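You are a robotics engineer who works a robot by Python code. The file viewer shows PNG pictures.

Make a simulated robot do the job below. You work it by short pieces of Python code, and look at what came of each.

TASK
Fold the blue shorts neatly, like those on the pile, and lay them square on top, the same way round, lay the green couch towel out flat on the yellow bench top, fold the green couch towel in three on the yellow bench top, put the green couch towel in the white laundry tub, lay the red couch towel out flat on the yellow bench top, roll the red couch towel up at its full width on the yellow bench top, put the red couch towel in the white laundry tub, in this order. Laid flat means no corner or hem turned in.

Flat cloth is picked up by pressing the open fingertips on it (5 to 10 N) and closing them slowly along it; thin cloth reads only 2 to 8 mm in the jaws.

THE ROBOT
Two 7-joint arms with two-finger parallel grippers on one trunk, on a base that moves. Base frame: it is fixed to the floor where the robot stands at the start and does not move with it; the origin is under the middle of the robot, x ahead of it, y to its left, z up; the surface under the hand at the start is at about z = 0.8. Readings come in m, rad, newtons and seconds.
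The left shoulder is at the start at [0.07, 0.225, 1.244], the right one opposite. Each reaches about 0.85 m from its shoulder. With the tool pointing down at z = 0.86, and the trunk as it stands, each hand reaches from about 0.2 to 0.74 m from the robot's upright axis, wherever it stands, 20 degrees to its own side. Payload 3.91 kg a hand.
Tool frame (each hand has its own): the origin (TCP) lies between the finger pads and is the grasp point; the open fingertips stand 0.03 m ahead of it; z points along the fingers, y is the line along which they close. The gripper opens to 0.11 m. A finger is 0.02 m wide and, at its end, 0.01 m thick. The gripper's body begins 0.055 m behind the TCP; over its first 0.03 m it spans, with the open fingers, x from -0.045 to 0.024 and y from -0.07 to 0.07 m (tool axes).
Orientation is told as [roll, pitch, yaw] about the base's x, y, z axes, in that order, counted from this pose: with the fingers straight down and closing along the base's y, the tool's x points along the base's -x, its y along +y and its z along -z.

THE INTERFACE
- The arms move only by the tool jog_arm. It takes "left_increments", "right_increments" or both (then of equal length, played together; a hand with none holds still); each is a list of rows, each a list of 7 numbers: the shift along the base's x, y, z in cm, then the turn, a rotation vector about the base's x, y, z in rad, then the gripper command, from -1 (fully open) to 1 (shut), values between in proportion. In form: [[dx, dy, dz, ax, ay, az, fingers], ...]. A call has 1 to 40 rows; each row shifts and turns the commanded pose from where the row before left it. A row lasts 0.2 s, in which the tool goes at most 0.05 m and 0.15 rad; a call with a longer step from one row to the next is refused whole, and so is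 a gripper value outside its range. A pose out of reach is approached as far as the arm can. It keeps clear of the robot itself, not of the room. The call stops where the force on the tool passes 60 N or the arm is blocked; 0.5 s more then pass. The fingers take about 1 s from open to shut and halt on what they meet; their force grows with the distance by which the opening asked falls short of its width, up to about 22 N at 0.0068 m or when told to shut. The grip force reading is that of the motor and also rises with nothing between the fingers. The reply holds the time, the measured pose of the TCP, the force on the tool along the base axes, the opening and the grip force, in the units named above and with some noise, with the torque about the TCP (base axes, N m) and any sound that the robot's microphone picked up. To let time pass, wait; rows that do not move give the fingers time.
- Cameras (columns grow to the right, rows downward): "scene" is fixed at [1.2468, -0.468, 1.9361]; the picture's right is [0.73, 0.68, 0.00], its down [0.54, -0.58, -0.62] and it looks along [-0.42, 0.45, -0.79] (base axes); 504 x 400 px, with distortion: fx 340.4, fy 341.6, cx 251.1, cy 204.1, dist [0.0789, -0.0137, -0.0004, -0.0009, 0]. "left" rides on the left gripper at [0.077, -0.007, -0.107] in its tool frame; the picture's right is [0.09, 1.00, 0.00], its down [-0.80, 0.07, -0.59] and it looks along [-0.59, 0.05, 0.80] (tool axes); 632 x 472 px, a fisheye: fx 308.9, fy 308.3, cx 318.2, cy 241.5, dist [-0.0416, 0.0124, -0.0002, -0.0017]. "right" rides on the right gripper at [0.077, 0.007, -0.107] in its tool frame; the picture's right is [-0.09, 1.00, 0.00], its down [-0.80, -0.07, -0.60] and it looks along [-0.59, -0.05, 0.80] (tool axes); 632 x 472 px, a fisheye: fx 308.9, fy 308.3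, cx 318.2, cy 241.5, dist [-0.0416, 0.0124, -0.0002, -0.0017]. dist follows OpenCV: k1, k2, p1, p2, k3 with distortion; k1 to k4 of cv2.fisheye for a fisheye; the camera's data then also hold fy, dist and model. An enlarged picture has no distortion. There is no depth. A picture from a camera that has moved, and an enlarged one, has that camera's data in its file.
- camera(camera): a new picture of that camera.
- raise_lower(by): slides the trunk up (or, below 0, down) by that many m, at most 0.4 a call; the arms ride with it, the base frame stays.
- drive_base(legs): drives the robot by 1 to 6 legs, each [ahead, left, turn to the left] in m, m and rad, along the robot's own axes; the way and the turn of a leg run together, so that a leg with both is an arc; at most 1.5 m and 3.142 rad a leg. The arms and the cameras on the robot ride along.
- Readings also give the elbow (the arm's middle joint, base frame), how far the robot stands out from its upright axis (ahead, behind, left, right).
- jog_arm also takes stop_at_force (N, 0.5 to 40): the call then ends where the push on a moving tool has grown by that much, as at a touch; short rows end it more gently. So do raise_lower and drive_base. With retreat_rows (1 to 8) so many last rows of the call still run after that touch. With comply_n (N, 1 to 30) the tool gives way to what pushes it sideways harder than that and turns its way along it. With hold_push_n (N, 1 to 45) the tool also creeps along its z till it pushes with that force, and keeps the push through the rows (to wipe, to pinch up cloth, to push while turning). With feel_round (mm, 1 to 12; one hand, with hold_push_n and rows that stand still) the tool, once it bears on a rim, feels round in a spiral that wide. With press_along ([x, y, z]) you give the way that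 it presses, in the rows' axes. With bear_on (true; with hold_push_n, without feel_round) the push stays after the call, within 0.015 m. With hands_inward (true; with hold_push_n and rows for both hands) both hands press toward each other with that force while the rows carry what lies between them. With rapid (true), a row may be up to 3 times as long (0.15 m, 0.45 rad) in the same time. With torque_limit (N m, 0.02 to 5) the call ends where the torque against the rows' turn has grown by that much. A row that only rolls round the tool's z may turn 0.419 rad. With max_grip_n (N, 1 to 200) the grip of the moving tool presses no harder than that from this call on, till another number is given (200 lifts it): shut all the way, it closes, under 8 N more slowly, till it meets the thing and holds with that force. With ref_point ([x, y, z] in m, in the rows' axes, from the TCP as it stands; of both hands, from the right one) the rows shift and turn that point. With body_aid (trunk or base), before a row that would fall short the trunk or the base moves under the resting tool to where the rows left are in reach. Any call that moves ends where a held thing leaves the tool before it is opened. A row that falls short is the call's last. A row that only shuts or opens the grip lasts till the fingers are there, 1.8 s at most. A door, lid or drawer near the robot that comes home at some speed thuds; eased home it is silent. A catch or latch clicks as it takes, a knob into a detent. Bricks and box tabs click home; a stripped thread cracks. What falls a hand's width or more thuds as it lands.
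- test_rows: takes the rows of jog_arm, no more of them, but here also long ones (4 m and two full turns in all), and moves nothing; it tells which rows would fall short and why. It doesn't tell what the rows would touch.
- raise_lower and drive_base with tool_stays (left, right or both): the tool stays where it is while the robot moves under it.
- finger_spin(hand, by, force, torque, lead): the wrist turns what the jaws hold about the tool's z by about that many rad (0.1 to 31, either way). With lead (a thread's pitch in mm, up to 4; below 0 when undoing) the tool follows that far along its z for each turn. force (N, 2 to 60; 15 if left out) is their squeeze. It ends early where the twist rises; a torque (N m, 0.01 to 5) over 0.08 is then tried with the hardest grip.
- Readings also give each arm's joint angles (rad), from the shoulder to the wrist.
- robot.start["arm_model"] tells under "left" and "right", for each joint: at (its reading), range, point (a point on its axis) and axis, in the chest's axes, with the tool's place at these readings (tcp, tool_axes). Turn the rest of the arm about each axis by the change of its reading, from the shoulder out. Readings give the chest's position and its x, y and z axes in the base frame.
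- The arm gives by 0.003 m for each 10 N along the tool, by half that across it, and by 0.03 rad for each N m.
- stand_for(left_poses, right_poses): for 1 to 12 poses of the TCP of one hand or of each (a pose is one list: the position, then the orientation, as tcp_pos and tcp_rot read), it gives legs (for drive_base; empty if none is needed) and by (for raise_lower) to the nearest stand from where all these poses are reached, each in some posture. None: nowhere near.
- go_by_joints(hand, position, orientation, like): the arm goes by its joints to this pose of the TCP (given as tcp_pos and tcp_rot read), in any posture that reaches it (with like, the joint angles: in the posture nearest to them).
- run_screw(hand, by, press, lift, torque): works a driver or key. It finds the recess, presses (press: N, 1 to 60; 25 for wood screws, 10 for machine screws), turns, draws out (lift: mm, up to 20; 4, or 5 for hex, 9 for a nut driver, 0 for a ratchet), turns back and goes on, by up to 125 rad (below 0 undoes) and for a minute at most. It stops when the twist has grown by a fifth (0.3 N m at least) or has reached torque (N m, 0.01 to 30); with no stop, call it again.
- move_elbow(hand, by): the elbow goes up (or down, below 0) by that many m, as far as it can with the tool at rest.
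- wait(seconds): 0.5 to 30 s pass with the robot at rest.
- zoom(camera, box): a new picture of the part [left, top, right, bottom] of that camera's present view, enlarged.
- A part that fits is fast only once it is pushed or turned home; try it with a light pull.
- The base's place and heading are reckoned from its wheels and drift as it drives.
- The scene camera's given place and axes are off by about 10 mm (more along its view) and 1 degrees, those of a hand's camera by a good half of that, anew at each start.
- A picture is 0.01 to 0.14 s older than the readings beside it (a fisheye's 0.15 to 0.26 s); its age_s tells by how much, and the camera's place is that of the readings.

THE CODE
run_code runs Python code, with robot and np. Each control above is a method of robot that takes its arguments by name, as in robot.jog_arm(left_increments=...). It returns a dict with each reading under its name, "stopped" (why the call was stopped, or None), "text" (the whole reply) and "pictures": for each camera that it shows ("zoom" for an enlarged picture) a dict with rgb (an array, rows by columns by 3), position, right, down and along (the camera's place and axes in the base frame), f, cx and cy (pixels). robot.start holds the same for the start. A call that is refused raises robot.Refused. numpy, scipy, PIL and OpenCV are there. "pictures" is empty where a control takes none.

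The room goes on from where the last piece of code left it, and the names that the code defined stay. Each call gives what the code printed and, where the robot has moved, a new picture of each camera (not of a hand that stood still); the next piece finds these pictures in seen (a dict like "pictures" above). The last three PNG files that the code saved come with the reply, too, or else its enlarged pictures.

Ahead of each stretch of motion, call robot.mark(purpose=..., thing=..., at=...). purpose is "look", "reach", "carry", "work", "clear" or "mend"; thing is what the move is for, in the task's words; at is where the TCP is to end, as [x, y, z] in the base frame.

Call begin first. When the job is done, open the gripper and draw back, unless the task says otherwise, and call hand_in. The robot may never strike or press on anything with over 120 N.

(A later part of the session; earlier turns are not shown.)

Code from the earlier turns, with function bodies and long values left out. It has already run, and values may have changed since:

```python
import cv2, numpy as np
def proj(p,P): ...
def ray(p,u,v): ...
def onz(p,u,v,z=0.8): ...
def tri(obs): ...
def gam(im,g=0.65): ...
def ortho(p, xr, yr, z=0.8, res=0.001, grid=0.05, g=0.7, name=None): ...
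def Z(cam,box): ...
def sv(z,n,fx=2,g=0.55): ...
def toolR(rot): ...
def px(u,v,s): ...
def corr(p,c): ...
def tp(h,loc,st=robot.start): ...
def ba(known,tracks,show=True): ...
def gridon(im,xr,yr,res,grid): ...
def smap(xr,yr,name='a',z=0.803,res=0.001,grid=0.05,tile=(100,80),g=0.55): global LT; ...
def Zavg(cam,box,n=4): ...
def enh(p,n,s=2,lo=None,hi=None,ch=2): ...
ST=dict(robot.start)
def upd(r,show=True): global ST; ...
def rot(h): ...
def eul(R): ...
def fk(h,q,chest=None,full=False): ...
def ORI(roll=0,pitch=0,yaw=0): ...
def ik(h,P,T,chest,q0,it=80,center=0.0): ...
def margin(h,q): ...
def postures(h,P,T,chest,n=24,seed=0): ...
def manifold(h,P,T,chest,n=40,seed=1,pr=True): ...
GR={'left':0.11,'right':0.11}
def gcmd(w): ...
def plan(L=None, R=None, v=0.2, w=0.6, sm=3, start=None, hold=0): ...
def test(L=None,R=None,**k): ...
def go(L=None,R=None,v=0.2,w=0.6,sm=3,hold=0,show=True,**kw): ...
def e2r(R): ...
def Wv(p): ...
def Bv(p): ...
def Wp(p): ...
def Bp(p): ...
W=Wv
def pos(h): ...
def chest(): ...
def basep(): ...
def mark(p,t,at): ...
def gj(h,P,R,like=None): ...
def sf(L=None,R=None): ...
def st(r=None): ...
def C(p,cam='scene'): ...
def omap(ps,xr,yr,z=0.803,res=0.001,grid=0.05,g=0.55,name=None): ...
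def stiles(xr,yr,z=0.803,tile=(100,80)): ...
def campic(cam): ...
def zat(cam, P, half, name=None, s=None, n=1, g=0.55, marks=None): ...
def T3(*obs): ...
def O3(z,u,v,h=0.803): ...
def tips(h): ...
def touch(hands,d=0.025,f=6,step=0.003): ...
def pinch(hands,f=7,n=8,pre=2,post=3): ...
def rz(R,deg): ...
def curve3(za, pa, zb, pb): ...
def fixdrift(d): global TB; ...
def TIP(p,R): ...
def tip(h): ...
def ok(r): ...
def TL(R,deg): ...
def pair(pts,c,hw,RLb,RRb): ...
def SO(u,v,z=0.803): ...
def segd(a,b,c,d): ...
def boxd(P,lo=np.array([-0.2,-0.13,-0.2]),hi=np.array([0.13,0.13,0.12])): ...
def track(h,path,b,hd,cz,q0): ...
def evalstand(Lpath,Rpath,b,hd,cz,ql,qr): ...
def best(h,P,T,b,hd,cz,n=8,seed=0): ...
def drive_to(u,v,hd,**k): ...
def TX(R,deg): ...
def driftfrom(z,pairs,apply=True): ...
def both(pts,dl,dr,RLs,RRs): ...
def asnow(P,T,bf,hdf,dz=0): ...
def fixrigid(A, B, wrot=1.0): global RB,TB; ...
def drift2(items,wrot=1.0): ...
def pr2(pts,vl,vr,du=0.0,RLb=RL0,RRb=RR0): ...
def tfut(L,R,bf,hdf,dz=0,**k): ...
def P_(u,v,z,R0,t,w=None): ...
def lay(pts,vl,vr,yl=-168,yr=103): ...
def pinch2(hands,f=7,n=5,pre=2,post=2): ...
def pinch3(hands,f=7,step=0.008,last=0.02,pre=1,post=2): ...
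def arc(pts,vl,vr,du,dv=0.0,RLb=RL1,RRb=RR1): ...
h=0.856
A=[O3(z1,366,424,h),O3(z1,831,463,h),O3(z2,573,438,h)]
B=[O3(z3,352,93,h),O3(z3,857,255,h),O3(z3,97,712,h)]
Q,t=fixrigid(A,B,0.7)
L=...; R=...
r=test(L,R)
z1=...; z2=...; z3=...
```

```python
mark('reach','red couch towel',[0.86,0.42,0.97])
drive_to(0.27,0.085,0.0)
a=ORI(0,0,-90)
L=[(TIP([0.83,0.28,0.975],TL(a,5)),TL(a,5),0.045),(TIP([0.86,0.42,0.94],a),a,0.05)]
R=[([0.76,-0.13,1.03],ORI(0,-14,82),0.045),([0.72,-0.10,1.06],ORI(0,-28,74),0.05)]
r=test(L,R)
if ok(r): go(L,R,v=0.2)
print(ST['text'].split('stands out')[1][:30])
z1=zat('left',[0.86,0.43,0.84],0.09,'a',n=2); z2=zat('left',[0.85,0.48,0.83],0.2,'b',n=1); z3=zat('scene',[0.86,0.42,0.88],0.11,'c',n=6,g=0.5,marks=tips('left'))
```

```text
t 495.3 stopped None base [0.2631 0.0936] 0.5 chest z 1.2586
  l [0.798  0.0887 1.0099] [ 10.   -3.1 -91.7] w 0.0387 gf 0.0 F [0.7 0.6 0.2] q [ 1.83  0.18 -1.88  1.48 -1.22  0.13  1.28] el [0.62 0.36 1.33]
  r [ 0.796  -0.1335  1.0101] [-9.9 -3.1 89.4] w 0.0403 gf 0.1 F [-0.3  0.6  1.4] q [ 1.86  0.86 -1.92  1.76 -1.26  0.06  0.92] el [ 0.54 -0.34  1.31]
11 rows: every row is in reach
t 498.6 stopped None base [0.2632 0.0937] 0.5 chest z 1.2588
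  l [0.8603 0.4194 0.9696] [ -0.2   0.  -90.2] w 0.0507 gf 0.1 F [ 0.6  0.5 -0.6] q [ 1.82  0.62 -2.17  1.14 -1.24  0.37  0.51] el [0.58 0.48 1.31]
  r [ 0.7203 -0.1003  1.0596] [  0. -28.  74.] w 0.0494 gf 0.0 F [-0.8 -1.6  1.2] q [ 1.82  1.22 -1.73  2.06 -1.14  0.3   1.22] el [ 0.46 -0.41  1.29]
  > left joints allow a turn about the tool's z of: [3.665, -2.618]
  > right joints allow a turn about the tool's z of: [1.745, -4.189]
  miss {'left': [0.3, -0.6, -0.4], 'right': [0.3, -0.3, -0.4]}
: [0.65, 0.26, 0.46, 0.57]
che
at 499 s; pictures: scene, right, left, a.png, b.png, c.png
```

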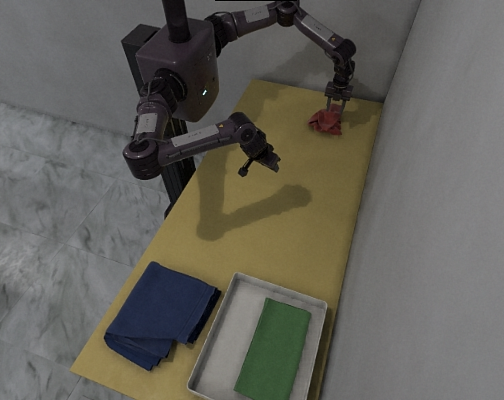

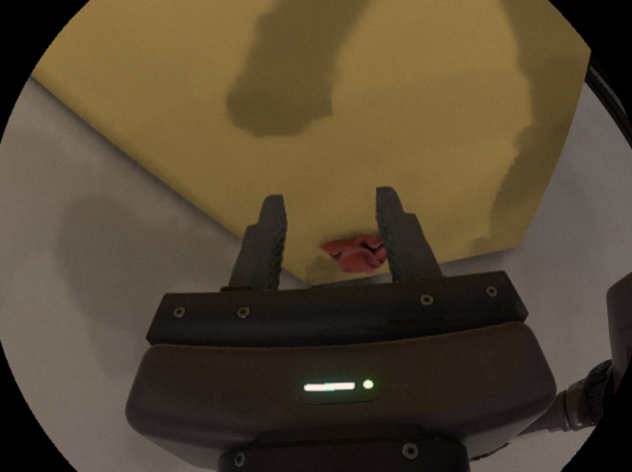

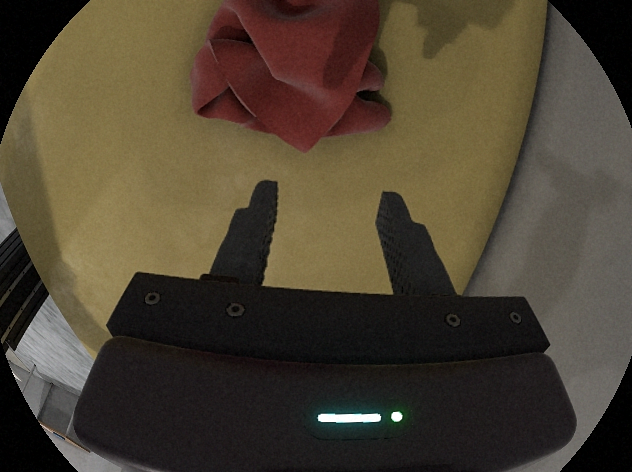

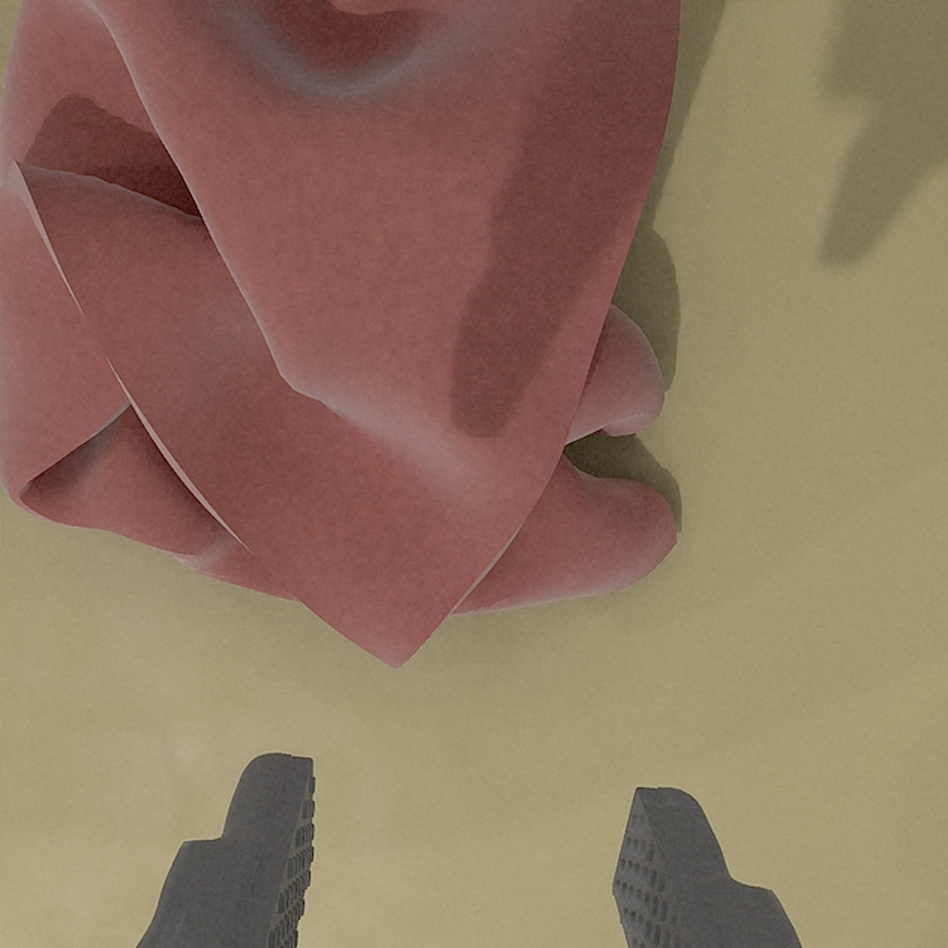

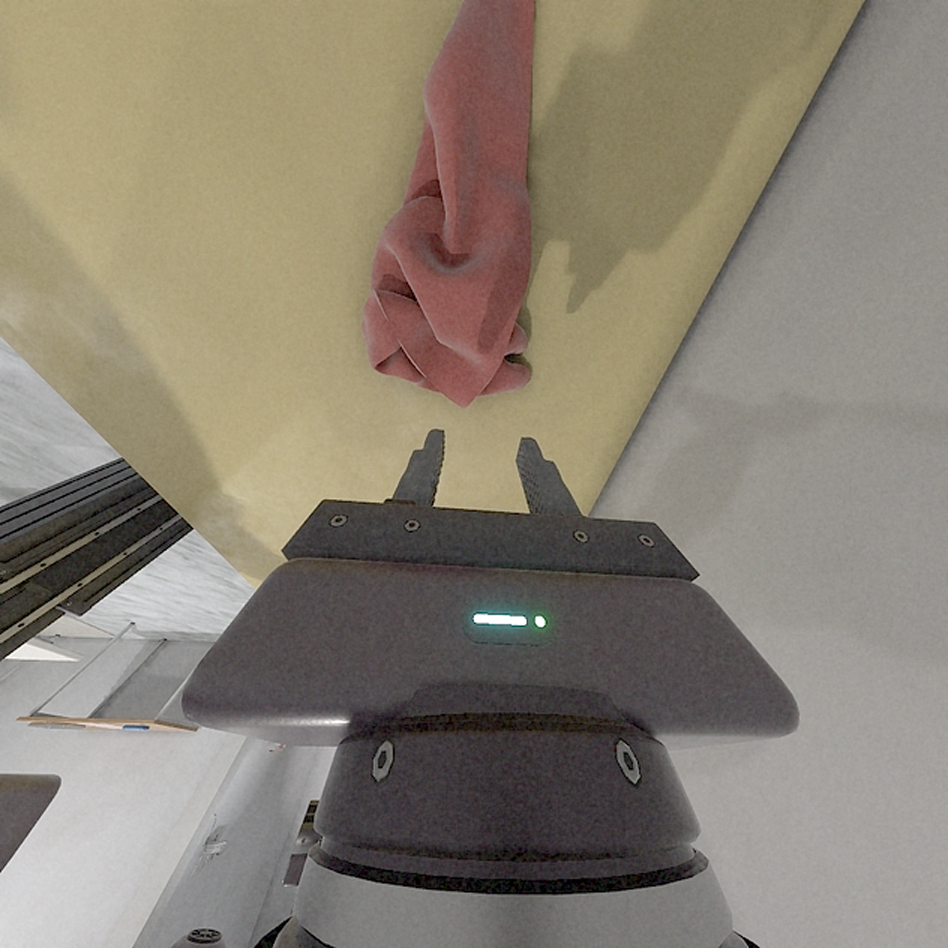

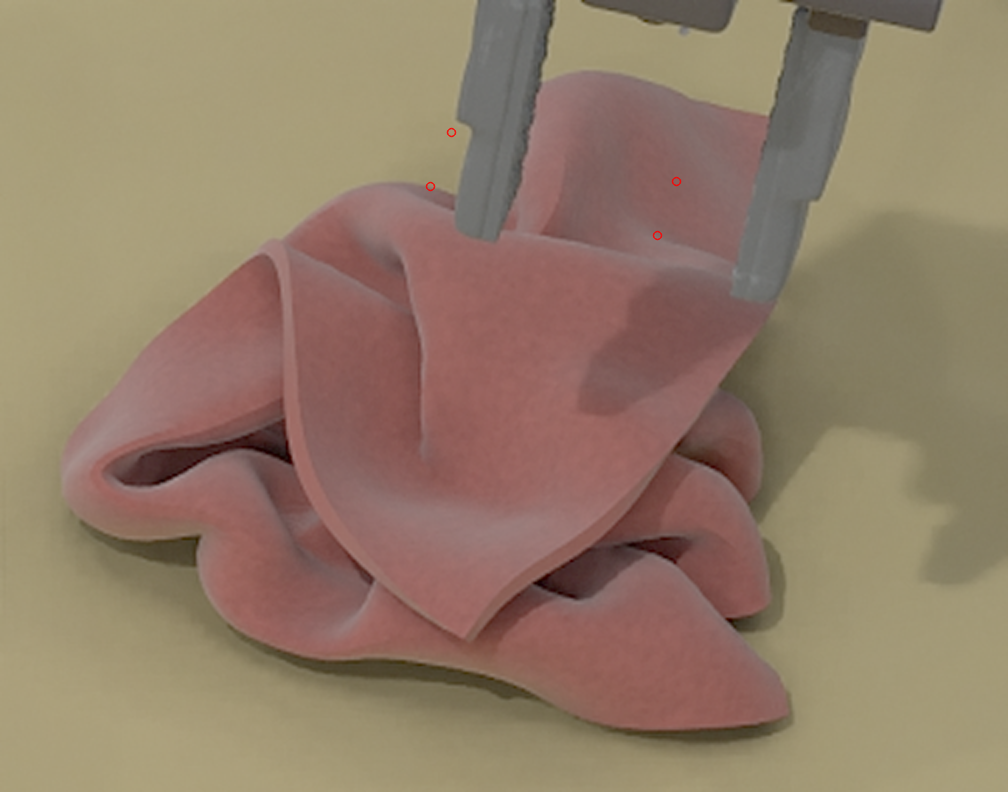

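```python
z4=zat('scene',tip('right'),0.09,'c',n=4,g=0.5,marks=tips('right'))
```

```text
at 499 s; pictures: c.png
```

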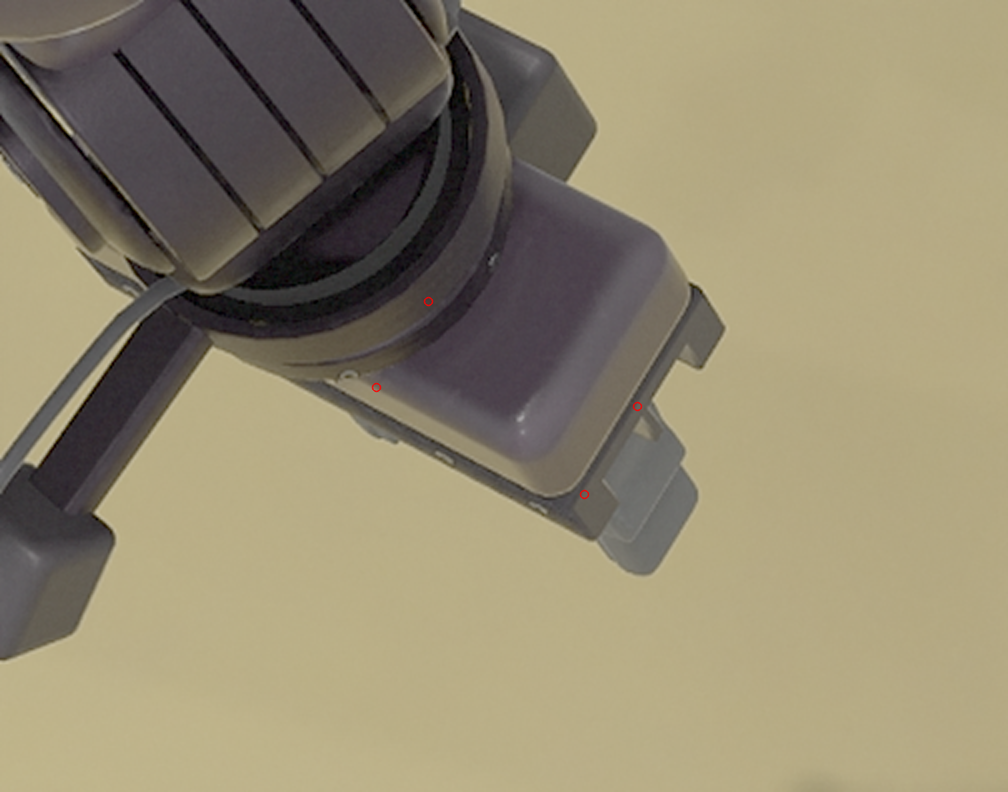

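```python
Q,t=drift2([(z3,(430,186),(497,239)),(z3,(657,235),(732,294)),(z4,(376,387),(398,440)),(z4,(584,494),(612,554))],wrot=1.0)
def rebase(z,Q,t):
    for k_ in('right','down','along'): z[k_]=Q@z[k_]
    z['position']=Q@z['position']+t
rebase(z1,Q,t)
print('r1');T3((z1,399,666),(z3,468,637))
print('near edge');curve3(z1,[(350,635),(300,598),(250,548),(180,475),(100,350)],z3,[(468,637),(420,610),(378,578),(335,530),(303,470),(291,400),(287,300),(272,245)])
print('far edge');curve3(z1,[(430,640),(470,595),(520,528),(565,450),(610,305)],z3,[(468,637),(490,600),(530,570),(600,520),(660,450),(715,390),(770,310)])
print('under');T3((z1,678,535),(z3,790,712)); T3((z1,20,495),(z3,105,468))
print(tip('left'))
```

```text
[[ 0.0179 -0.0134  0.    ]
 [ 0.0197 -0.0147  0.    ]
 [ 0.0087 -0.0121  0.    ]
 [ 0.0099 -0.0133  0.    ]]
turn deg -1.0396659480427486 shift [ 0.0141 -0.0134]
r1
[0.8647 0.3916 0.8331] miss mm [0.3 0.3]
near edge
(350, 635) [418. 608.] [0.8515 0.3986 0.8322] 0.1
(300, 598) [370. 570.] [0.8385 0.4073 0.833 ] 0.1
(250, 548) [333. 526.] [0.8267 0.4187 0.8335] 0.0
(180, 475) [298. 441.] [0.8131 0.4354 0.842 ] 0.0
(100, 350) [288. 324.] [0.8028 0.4596 0.8555] 0.1
far edge
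(430, 640) [517. 580.] [0.8721 0.4024 0.8434] 0.1
(470, 595) [566. 544.] [0.8807 0.4148 0.8465] 0.1
(520, 528) [629. 486.] [0.8904 0.4318 0.8526] 0.1
(565, 450) [678. 430.] [0.8975 0.4487 0.858 ] 0.1
(610, 305) [720. 383.] [0.903  0.4738 0.8538] 0.1
under
[0.9384 0.4231 0.8054] miss mm [0.7 0.7]
[0.7707 0.4261 0.8295] miss mm [0.3 0.3]
[0.879  0.4048 0.9396]
at 499 s; pictures: none, as the robot has not moved
```

```python
a=ORI(0,0,-124); c=np.array([0.8612,0.4142])
mark('reach','red couch towel',[c[0],c[1],0.86])
L=[(TIP([*c,0.875],a),a,0.044),(TIP([*c,0.831],a),a,0.044)]
r=test(L)
if ok(r): go(L,v=[0.12,0.06],sm=2)
z1=zat('left',tip('left'),0.05,'a',n=2); z3=zat('scene',[0.86,0.41,0.84],0.07,'c',n=6,g=0.5,marks=tips('left'))
```

```text
8 rows: every row is in reach
t 501.1 stopped None base [0.2762 0.09  ] -0.6 chest z 1.258
  l [0.8615 0.4144 0.8609] [   0.     0.  -123.8] w 0.0447 gf 0.0 F [-0.8  0.4 -1.2] q [ 1.62  0.63 -2.19  1.11 -1.04  0.28 -0.04] el [0.6  0.48 1.26]
  r [ 0.7296 -0.1122  1.0596] [  0. -28.  73.] w 0.0494 gf 0.0 F [-1.2  1.  -1.2] q [ 1.82  1.22 -1.73  2.06 -1.14  0.3   1.22] el [ 0.46 -0.41  1.29]
  > left joints allow a turn about the tool's z of: [3.142, -3.316]
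  miss {'left': [0.3, 0.2, -0.1]}
at 501 s; pictures: scene, left, a.png, c.png
```

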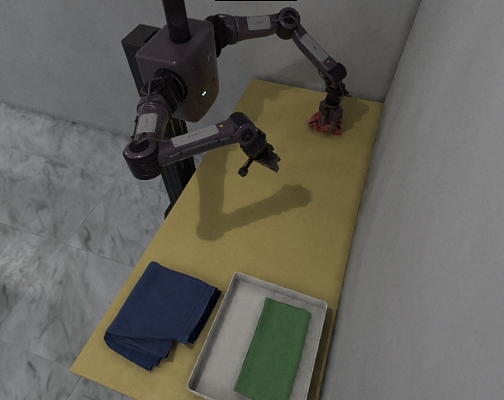

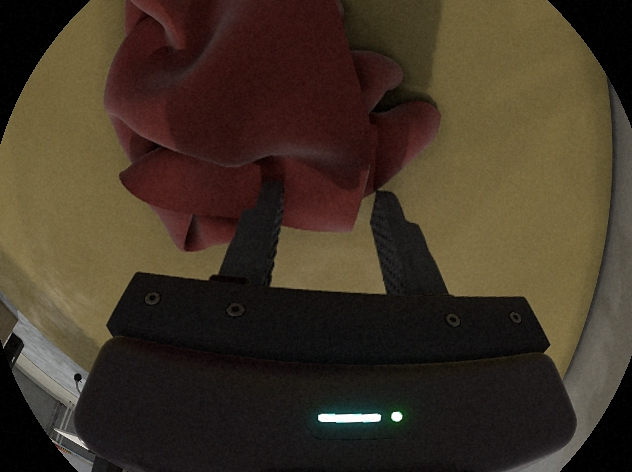

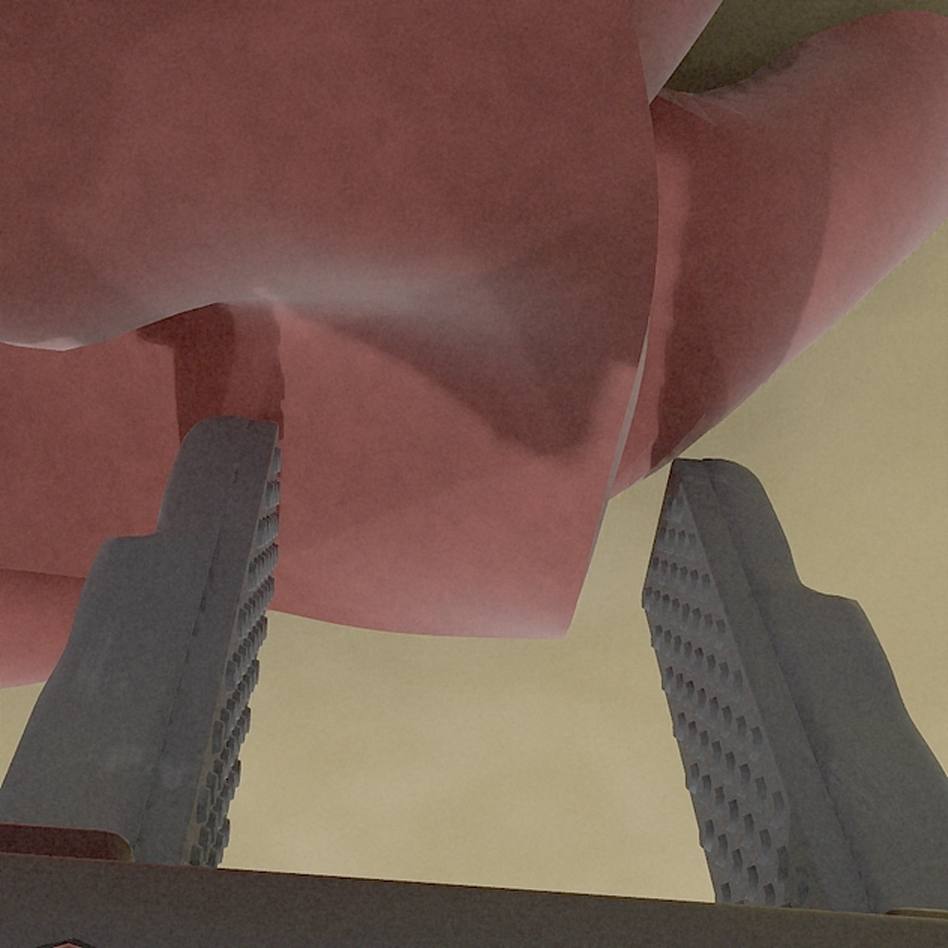

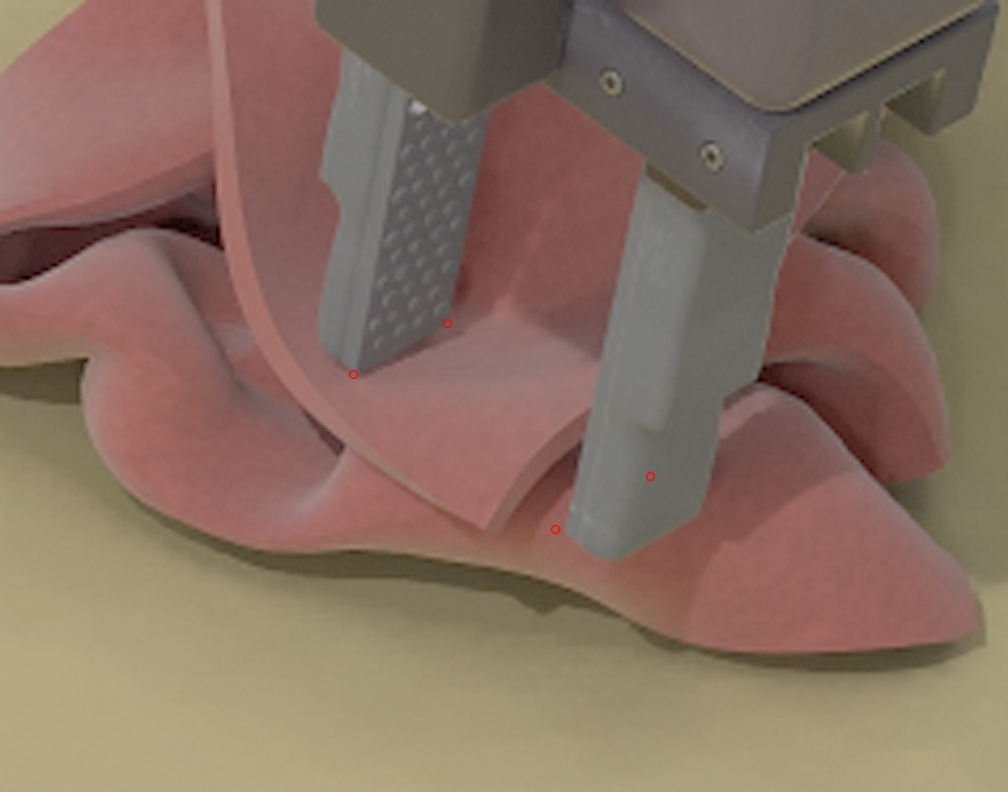

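```python
a=rot('left'); t0=tip('left')
go([(TIP(t0+[0,0,-0.002],a),a,0.034)],v=0.005,sm=1,show=False)
r=upd(robot.jog_arm(left_increments=[[0,0,0,0,0,0,gcmd(0.024)]]+[[0,0,0,0,0,0,1.0]]*3)); GR['left']=0.0
z1=zat('left',tip('left'),0.05,'a',n=2); z3=zat('scene',[0.86,0.41,0.84],0.07,'c',n=6,g=0.5)
```

```text
t 508.4 stopped None base [0.2762 0.09  ] -0.6 chest z 1.258
  l [0.861  0.4144 0.8589] [   0.3   -0.2 -123.8] w 0.0044 gf 2.0 F [-0.4 -0.1 -1.1] q [ 1.61  0.64 -2.19  1.11 -1.03  0.28 -0.04] el [0.6  0.48 1.26]
  r [ 0.7297 -0.1123  1.0596] [  0. -28.  73.] w 0.0494 gf 0.1 F [-1.2  0.9 -1. ] q [ 1.82  1.22 -1.73  2.06 -1.14  0.3   1.22] el [ 0.46 -0.41  1.29]
  > left_mean force: [-0.41, -0.2, -1.21]
  > right_mean force: [-1.54, 0.3, -1.05]
  > left joints allow a turn about the tool's z of: [3.142, -3.316]
at 508 s; pictures: scene, left, a.png, c.png
```

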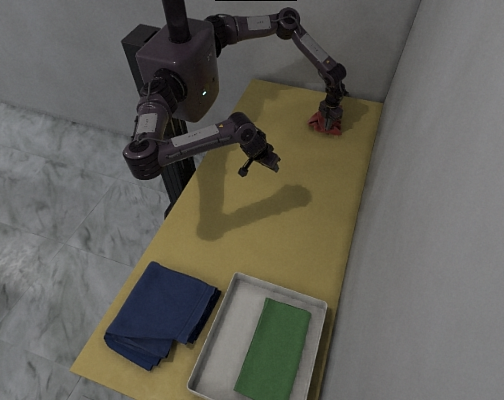

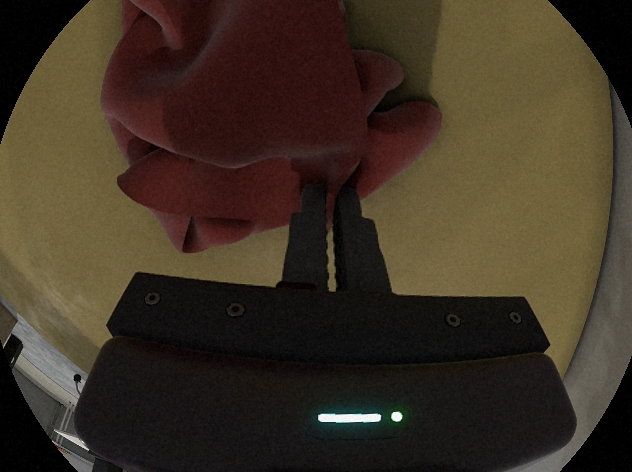

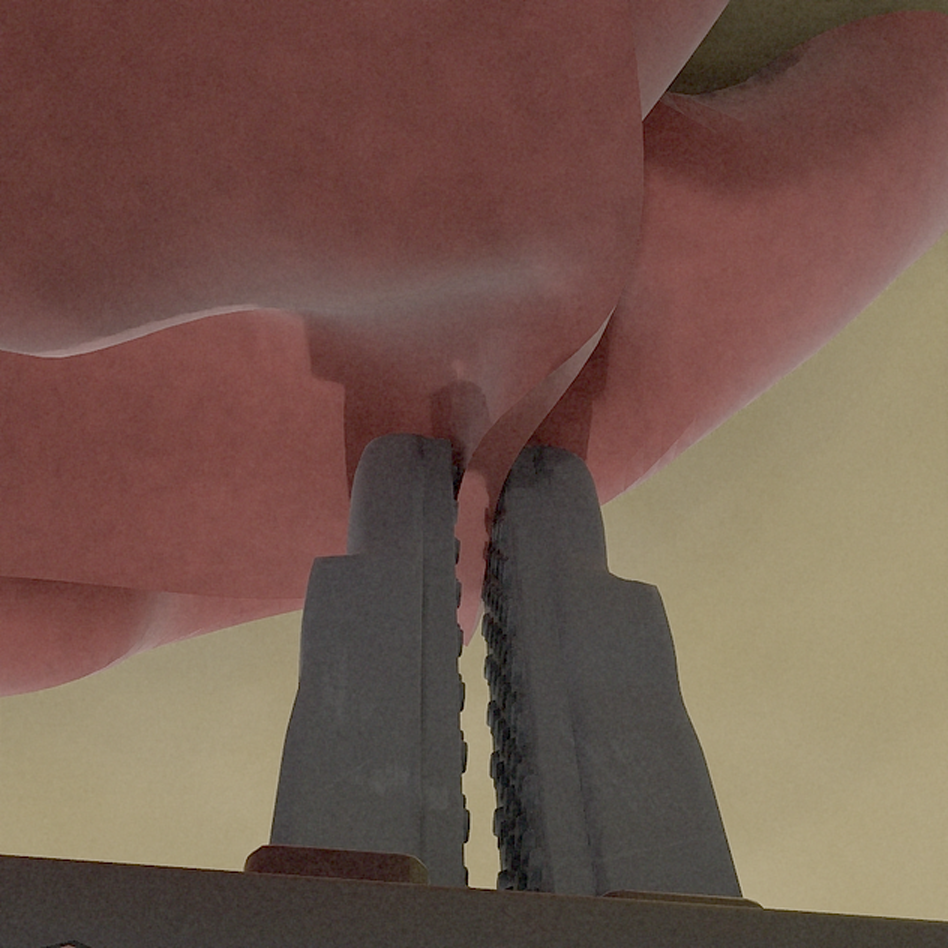

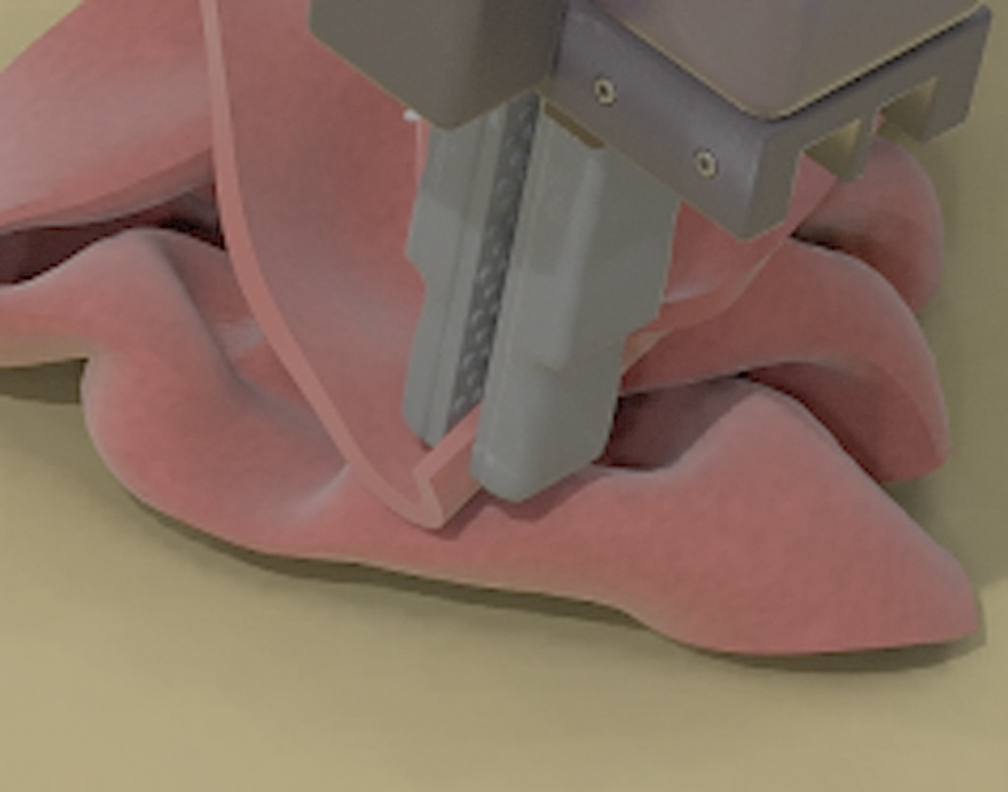

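```python
a=rot('left'); t0=tip('left'); d=np.array([-0.83,0.56,0])
mark('mend','red couch towel',pos('left')+0.024*d)
go([(TIP(t0+0.005*d+[0,0,0.002],a),a,0.014),(TIP(t0+0.0125*d+[0,0,0.002],a),a,0.03),(TIP(t0+0.0125*d+[0,0,-0.001],a),a,0.03)],v=0.015,sm=1,hold=1,show=False)
z1=zat('left',tip('left'),0.05,'b',n=1)
rows=[]
for w in (0.025,0.02,0.015,0.0):
    rows.append([*map(float,W(0.003*d)*100),0,0,0,gcmd(w)])
rows+=[[0,0,0,0,0,0,1.0]]*2
r=upd(robot.jog_arm(left_increments=rows)); GR['left']=0.0
z1=zat('left',tip('left'),0.05,'a',n=2); z3=zat('scene',[0.85,0.42,0.84],0.07,'c',n=6,g=0.5)
```

```text
t 511.4 stopped None base [0.2762 0.09  ] -0.6 chest z 1.258
  l [0.8407 0.4283 0.8579] [   0.2    0.  -123.8] w 0.0029 gf 22.2 F [ 0.8 -0.  -1. ] q [ 1.63  0.72 -2.19  1.21 -1.03  0.23 -0.04] el [0.59 0.5  1.26]
  r [ 0.7297 -0.1123  1.0596] [  0.  -28.   72.9] w 0.0494 gf 0.1 F [-1.3  0.9 -1. ] q [ 1.82  1.22 -1.73  2.06 -1.14  0.3   1.22] el [ 0.46 -0.41  1.29]
  > left_mean force: [0.87, 0.23, -1.09]
  > right_mean force: [-1.59, 0.36, -1.07]
  > left joints allow a turn about the tool's z of: [3.142, -3.316]
at 511 s; pictures: scene, left, b.png, a.png, c.png
```

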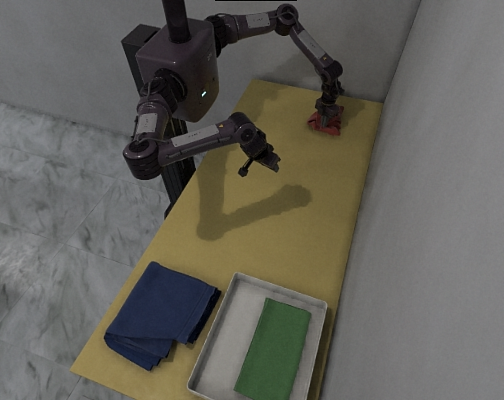

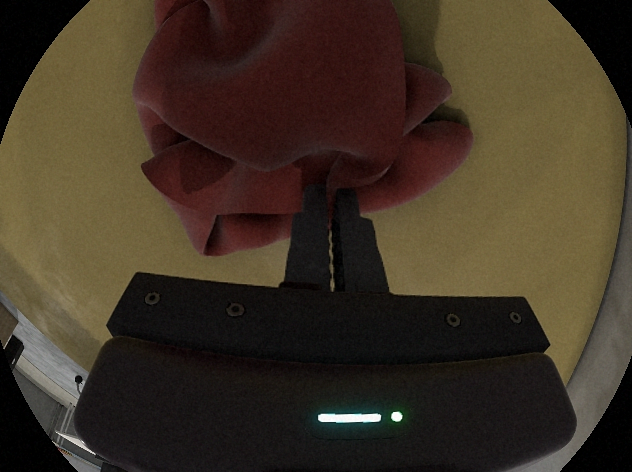

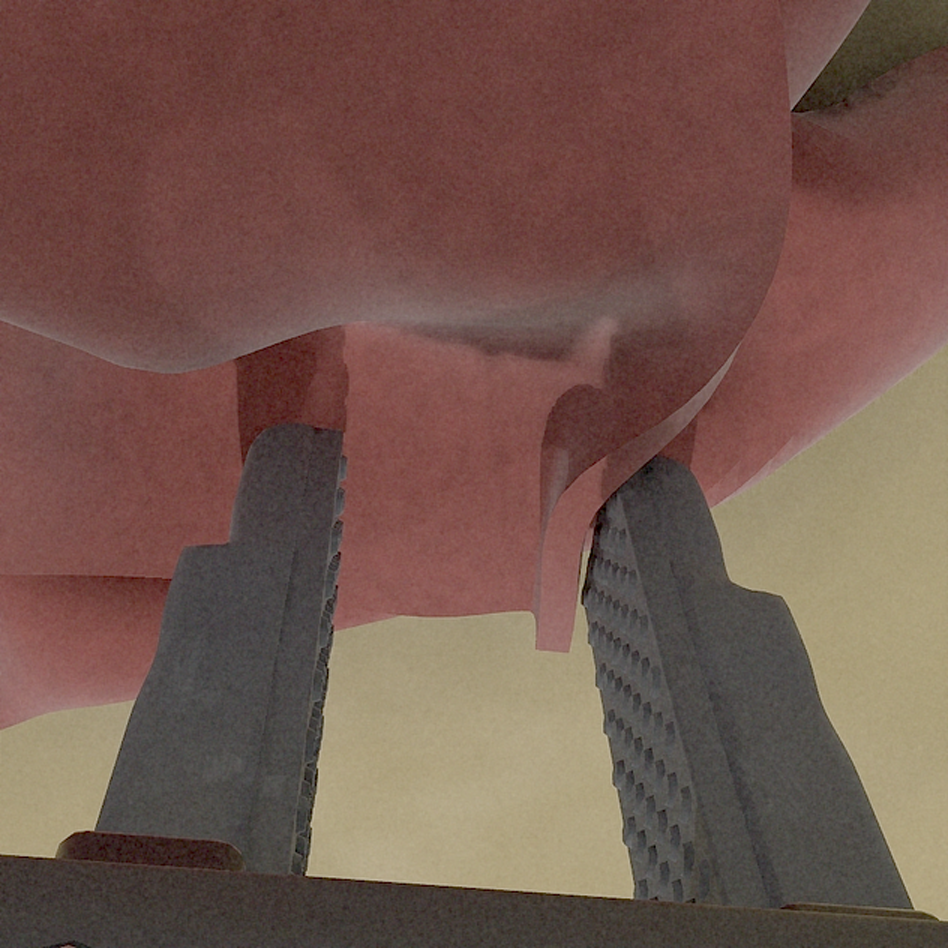

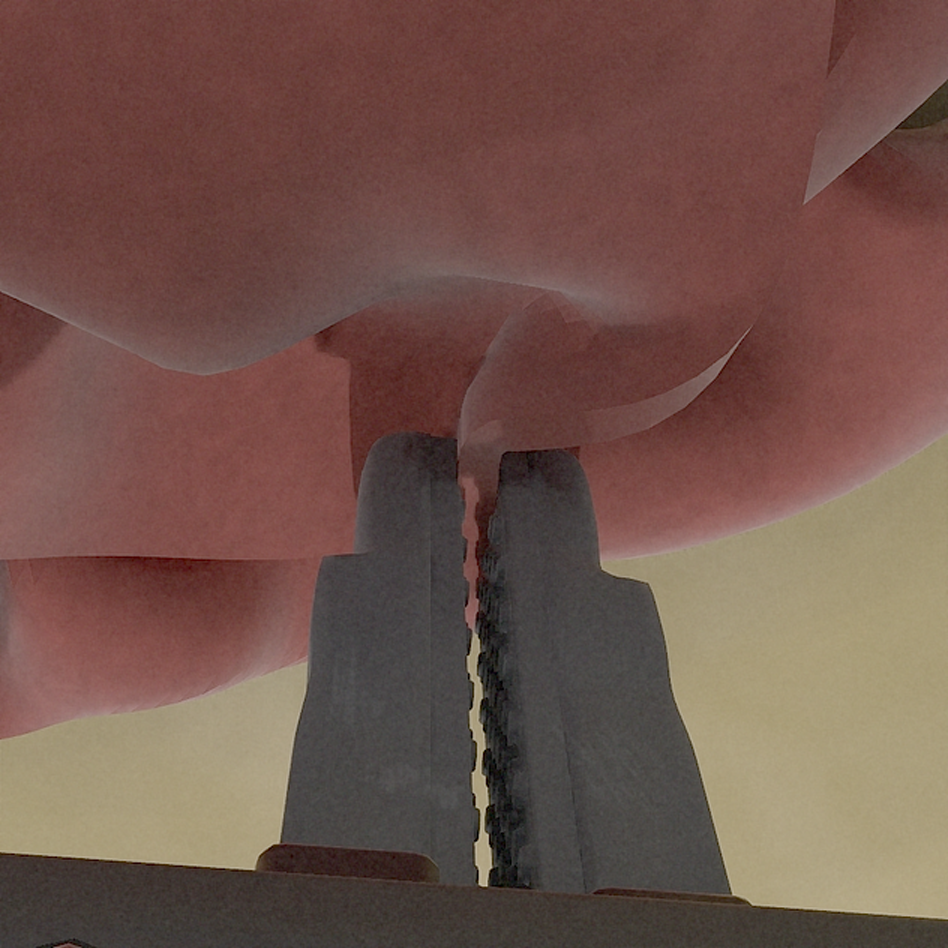

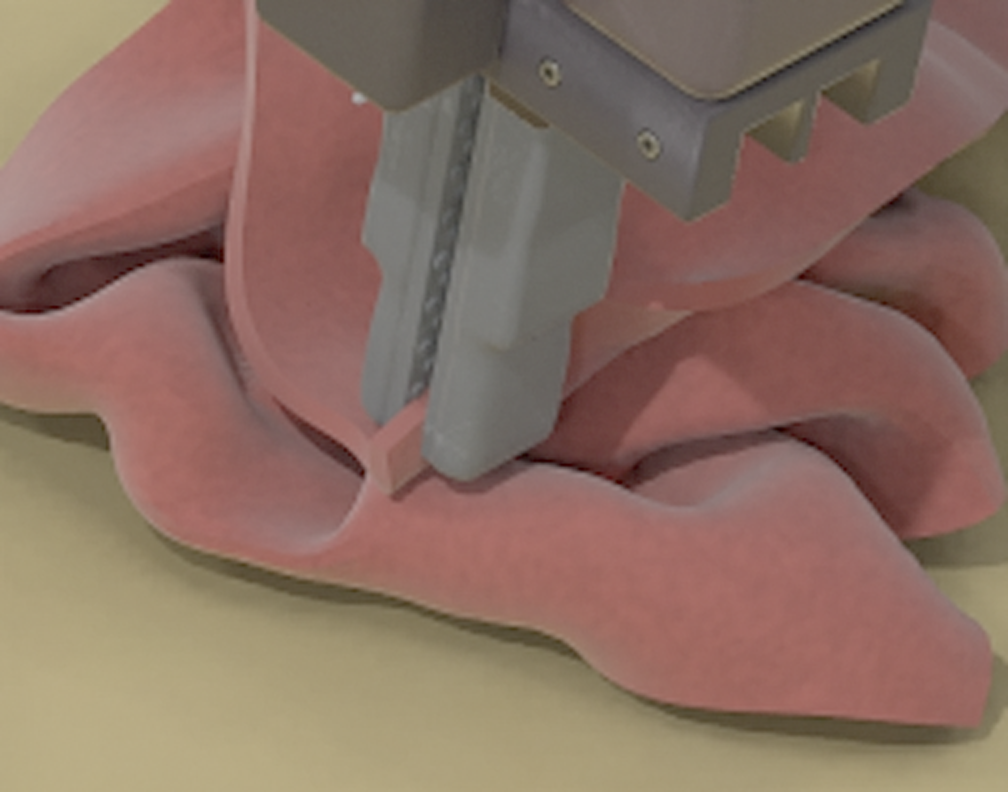

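```python
mark('carry','red couch towel',[0.82,0.19,1.37])
a=rot('left'); t0=tip('left')
go([(TIP(t0+[0,0,0.05],a),a),(TIP([0.835,0.39,1.05],TL(a,6)),TL(a,6))],v=[0.07,0.13],show=True)
z1=zat('left',tip('left')-[0,0,0.05],0.1,'a',n=1); z3=zat('scene',[0.84,0.42,0.93],0.18,'c',n=3,g=0.5)
```

```text
t 514.5 stopped None base [0.2762 0.09  ] -0.6 chest z 1.2585
  l [0.8315 0.3898 1.08  ] [   5.     3.2 -123.6] w 0.0029 gf 22.7 F [ 0.7  1.1 -2.2] q [ 2.16  0.82 -2.18  1.56 -1.34  0.33  0.11] el [0.54 0.52 1.37]
  r [ 0.7297 -0.1124  1.0595] [  0.  -28.   72.9] w 0.0494 gf 0.0 F [-1.5  0.6  0.5] q [ 1.82  1.22 -1.73  2.06 -1.14  0.3   1.22] el [ 0.46 -0.41  1.29]
  > left joints allow a turn about the tool's z of: [3.142, -2.967]
  miss {'left': [-0.2, -0.3, 0.2]}
at 515 s; pictures: scene, left, a.png, c.png
```

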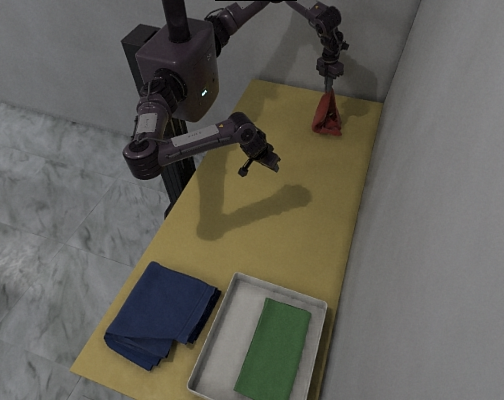

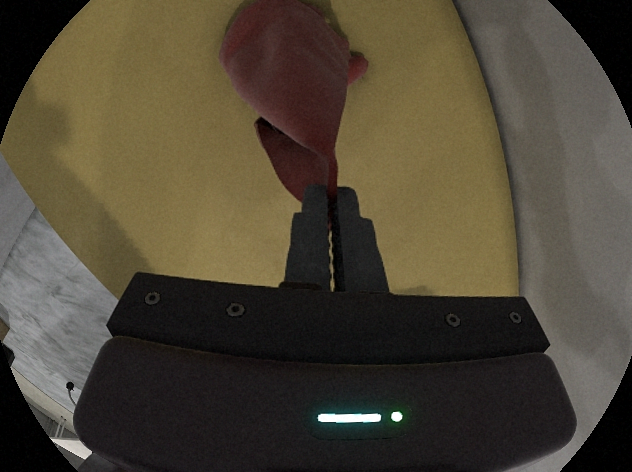

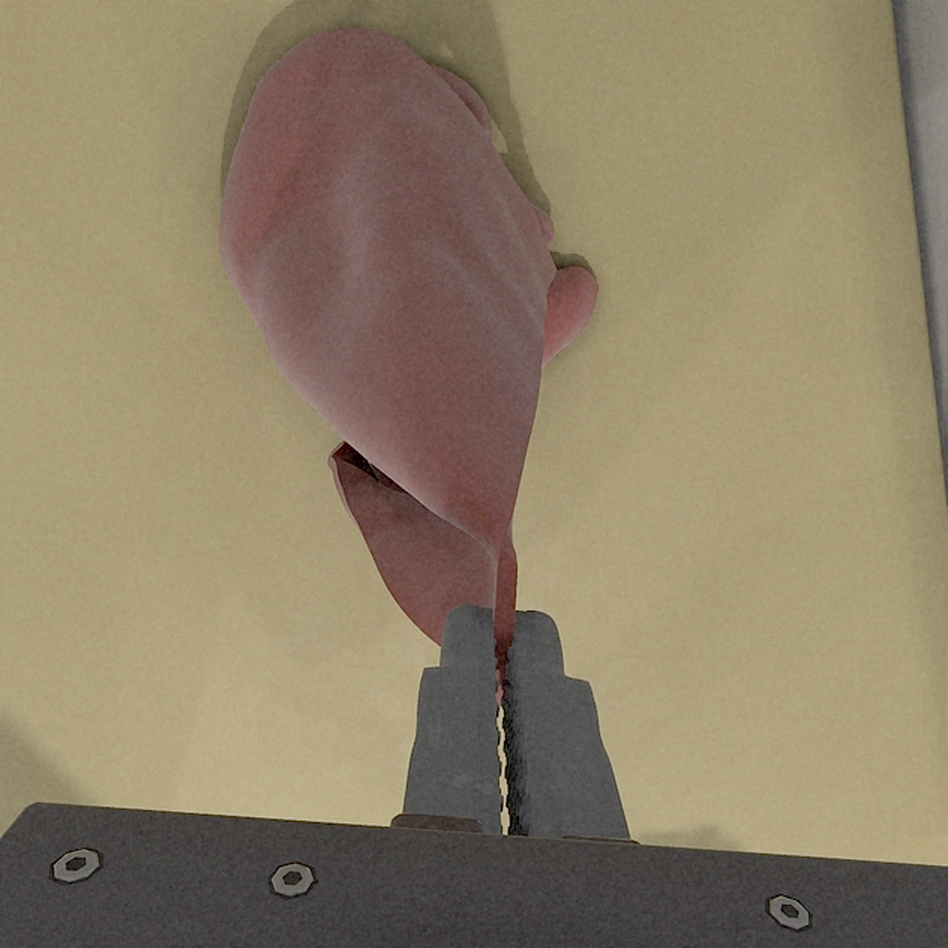

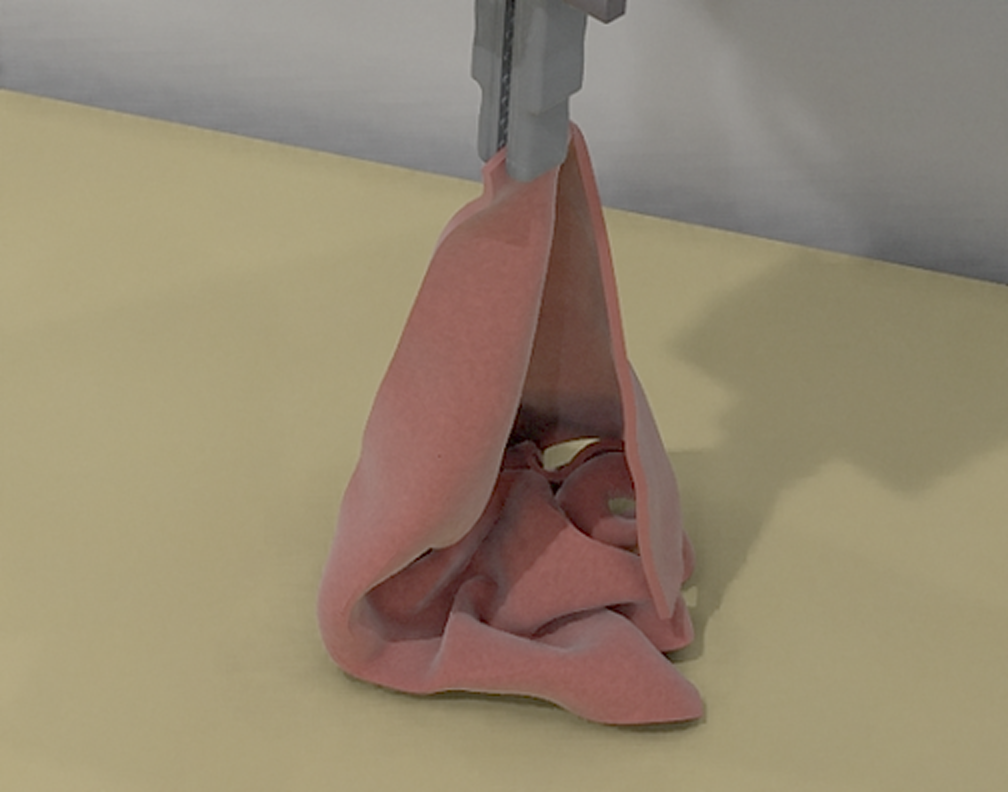

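```python
a1=TL(ORI(0,0,-160),10); a2=TL(TX(ORI(0,0,-205),-12),16)
L=[(TIP([0.84,0.31,1.22],a1),a1),(TIP([0.85,0.17,1.35],a2),a2)]
b=ORI(0,-50,72)
R=[([0.735,-0.09,1.08],ORI(0,-38,72),0.045),([0.755,-0.06,1.10],b,0.04)]
r=test(L,R)
if ok(r):
    go(L,R,v=0.13,w=0.5)
    upd(robot.wait(seconds=1.0),show=False)
    z1=zat('left',tip('left')-[0,0,0.15],0.15,'a',n=1); z2=zat('right',tip('left')-[0,0,0.27],0.2,'b'); z3=zat('scene',tip('left')-[0,0,0.25],0.28,'c',n=3,g=0.5)
```

```text
15 rows: every row is in reach
t 519.8 stopped None base [0.2762 0.09  ] -0.6 chest z 1.258
  l [0.8435 0.177  1.378 ] [  4.   19.7 154. ] w 0.0026 gf 22.0 F [ 0.3 -0.1 -1.5] q [ 2.66  0.19 -2.28  1.16 -1.25  1.04 -1.08] el [0.5  0.35 1.51]
  r [ 0.7554 -0.0606  1.0997] [  0.  -50.1  72.2] w 0.0403 gf 0.0 F [-3.  -0.1 -0.3] q [ 1.7   1.28 -1.66  2.07 -0.76  0.4   1.28] el [ 0.45 -0.42  1.27]
  > left joints allow a turn about the tool's z of: [2.269, -4.189]
  > right joints allow a turn about the tool's z of: [1.745, -4.363]
  miss {'left': [1.6, 0.8, -0.2], 'right': [0.4, -0.6, -0.3]}
at 522 s; pictures: scene, right, left, a.png, b.png, c.png
```

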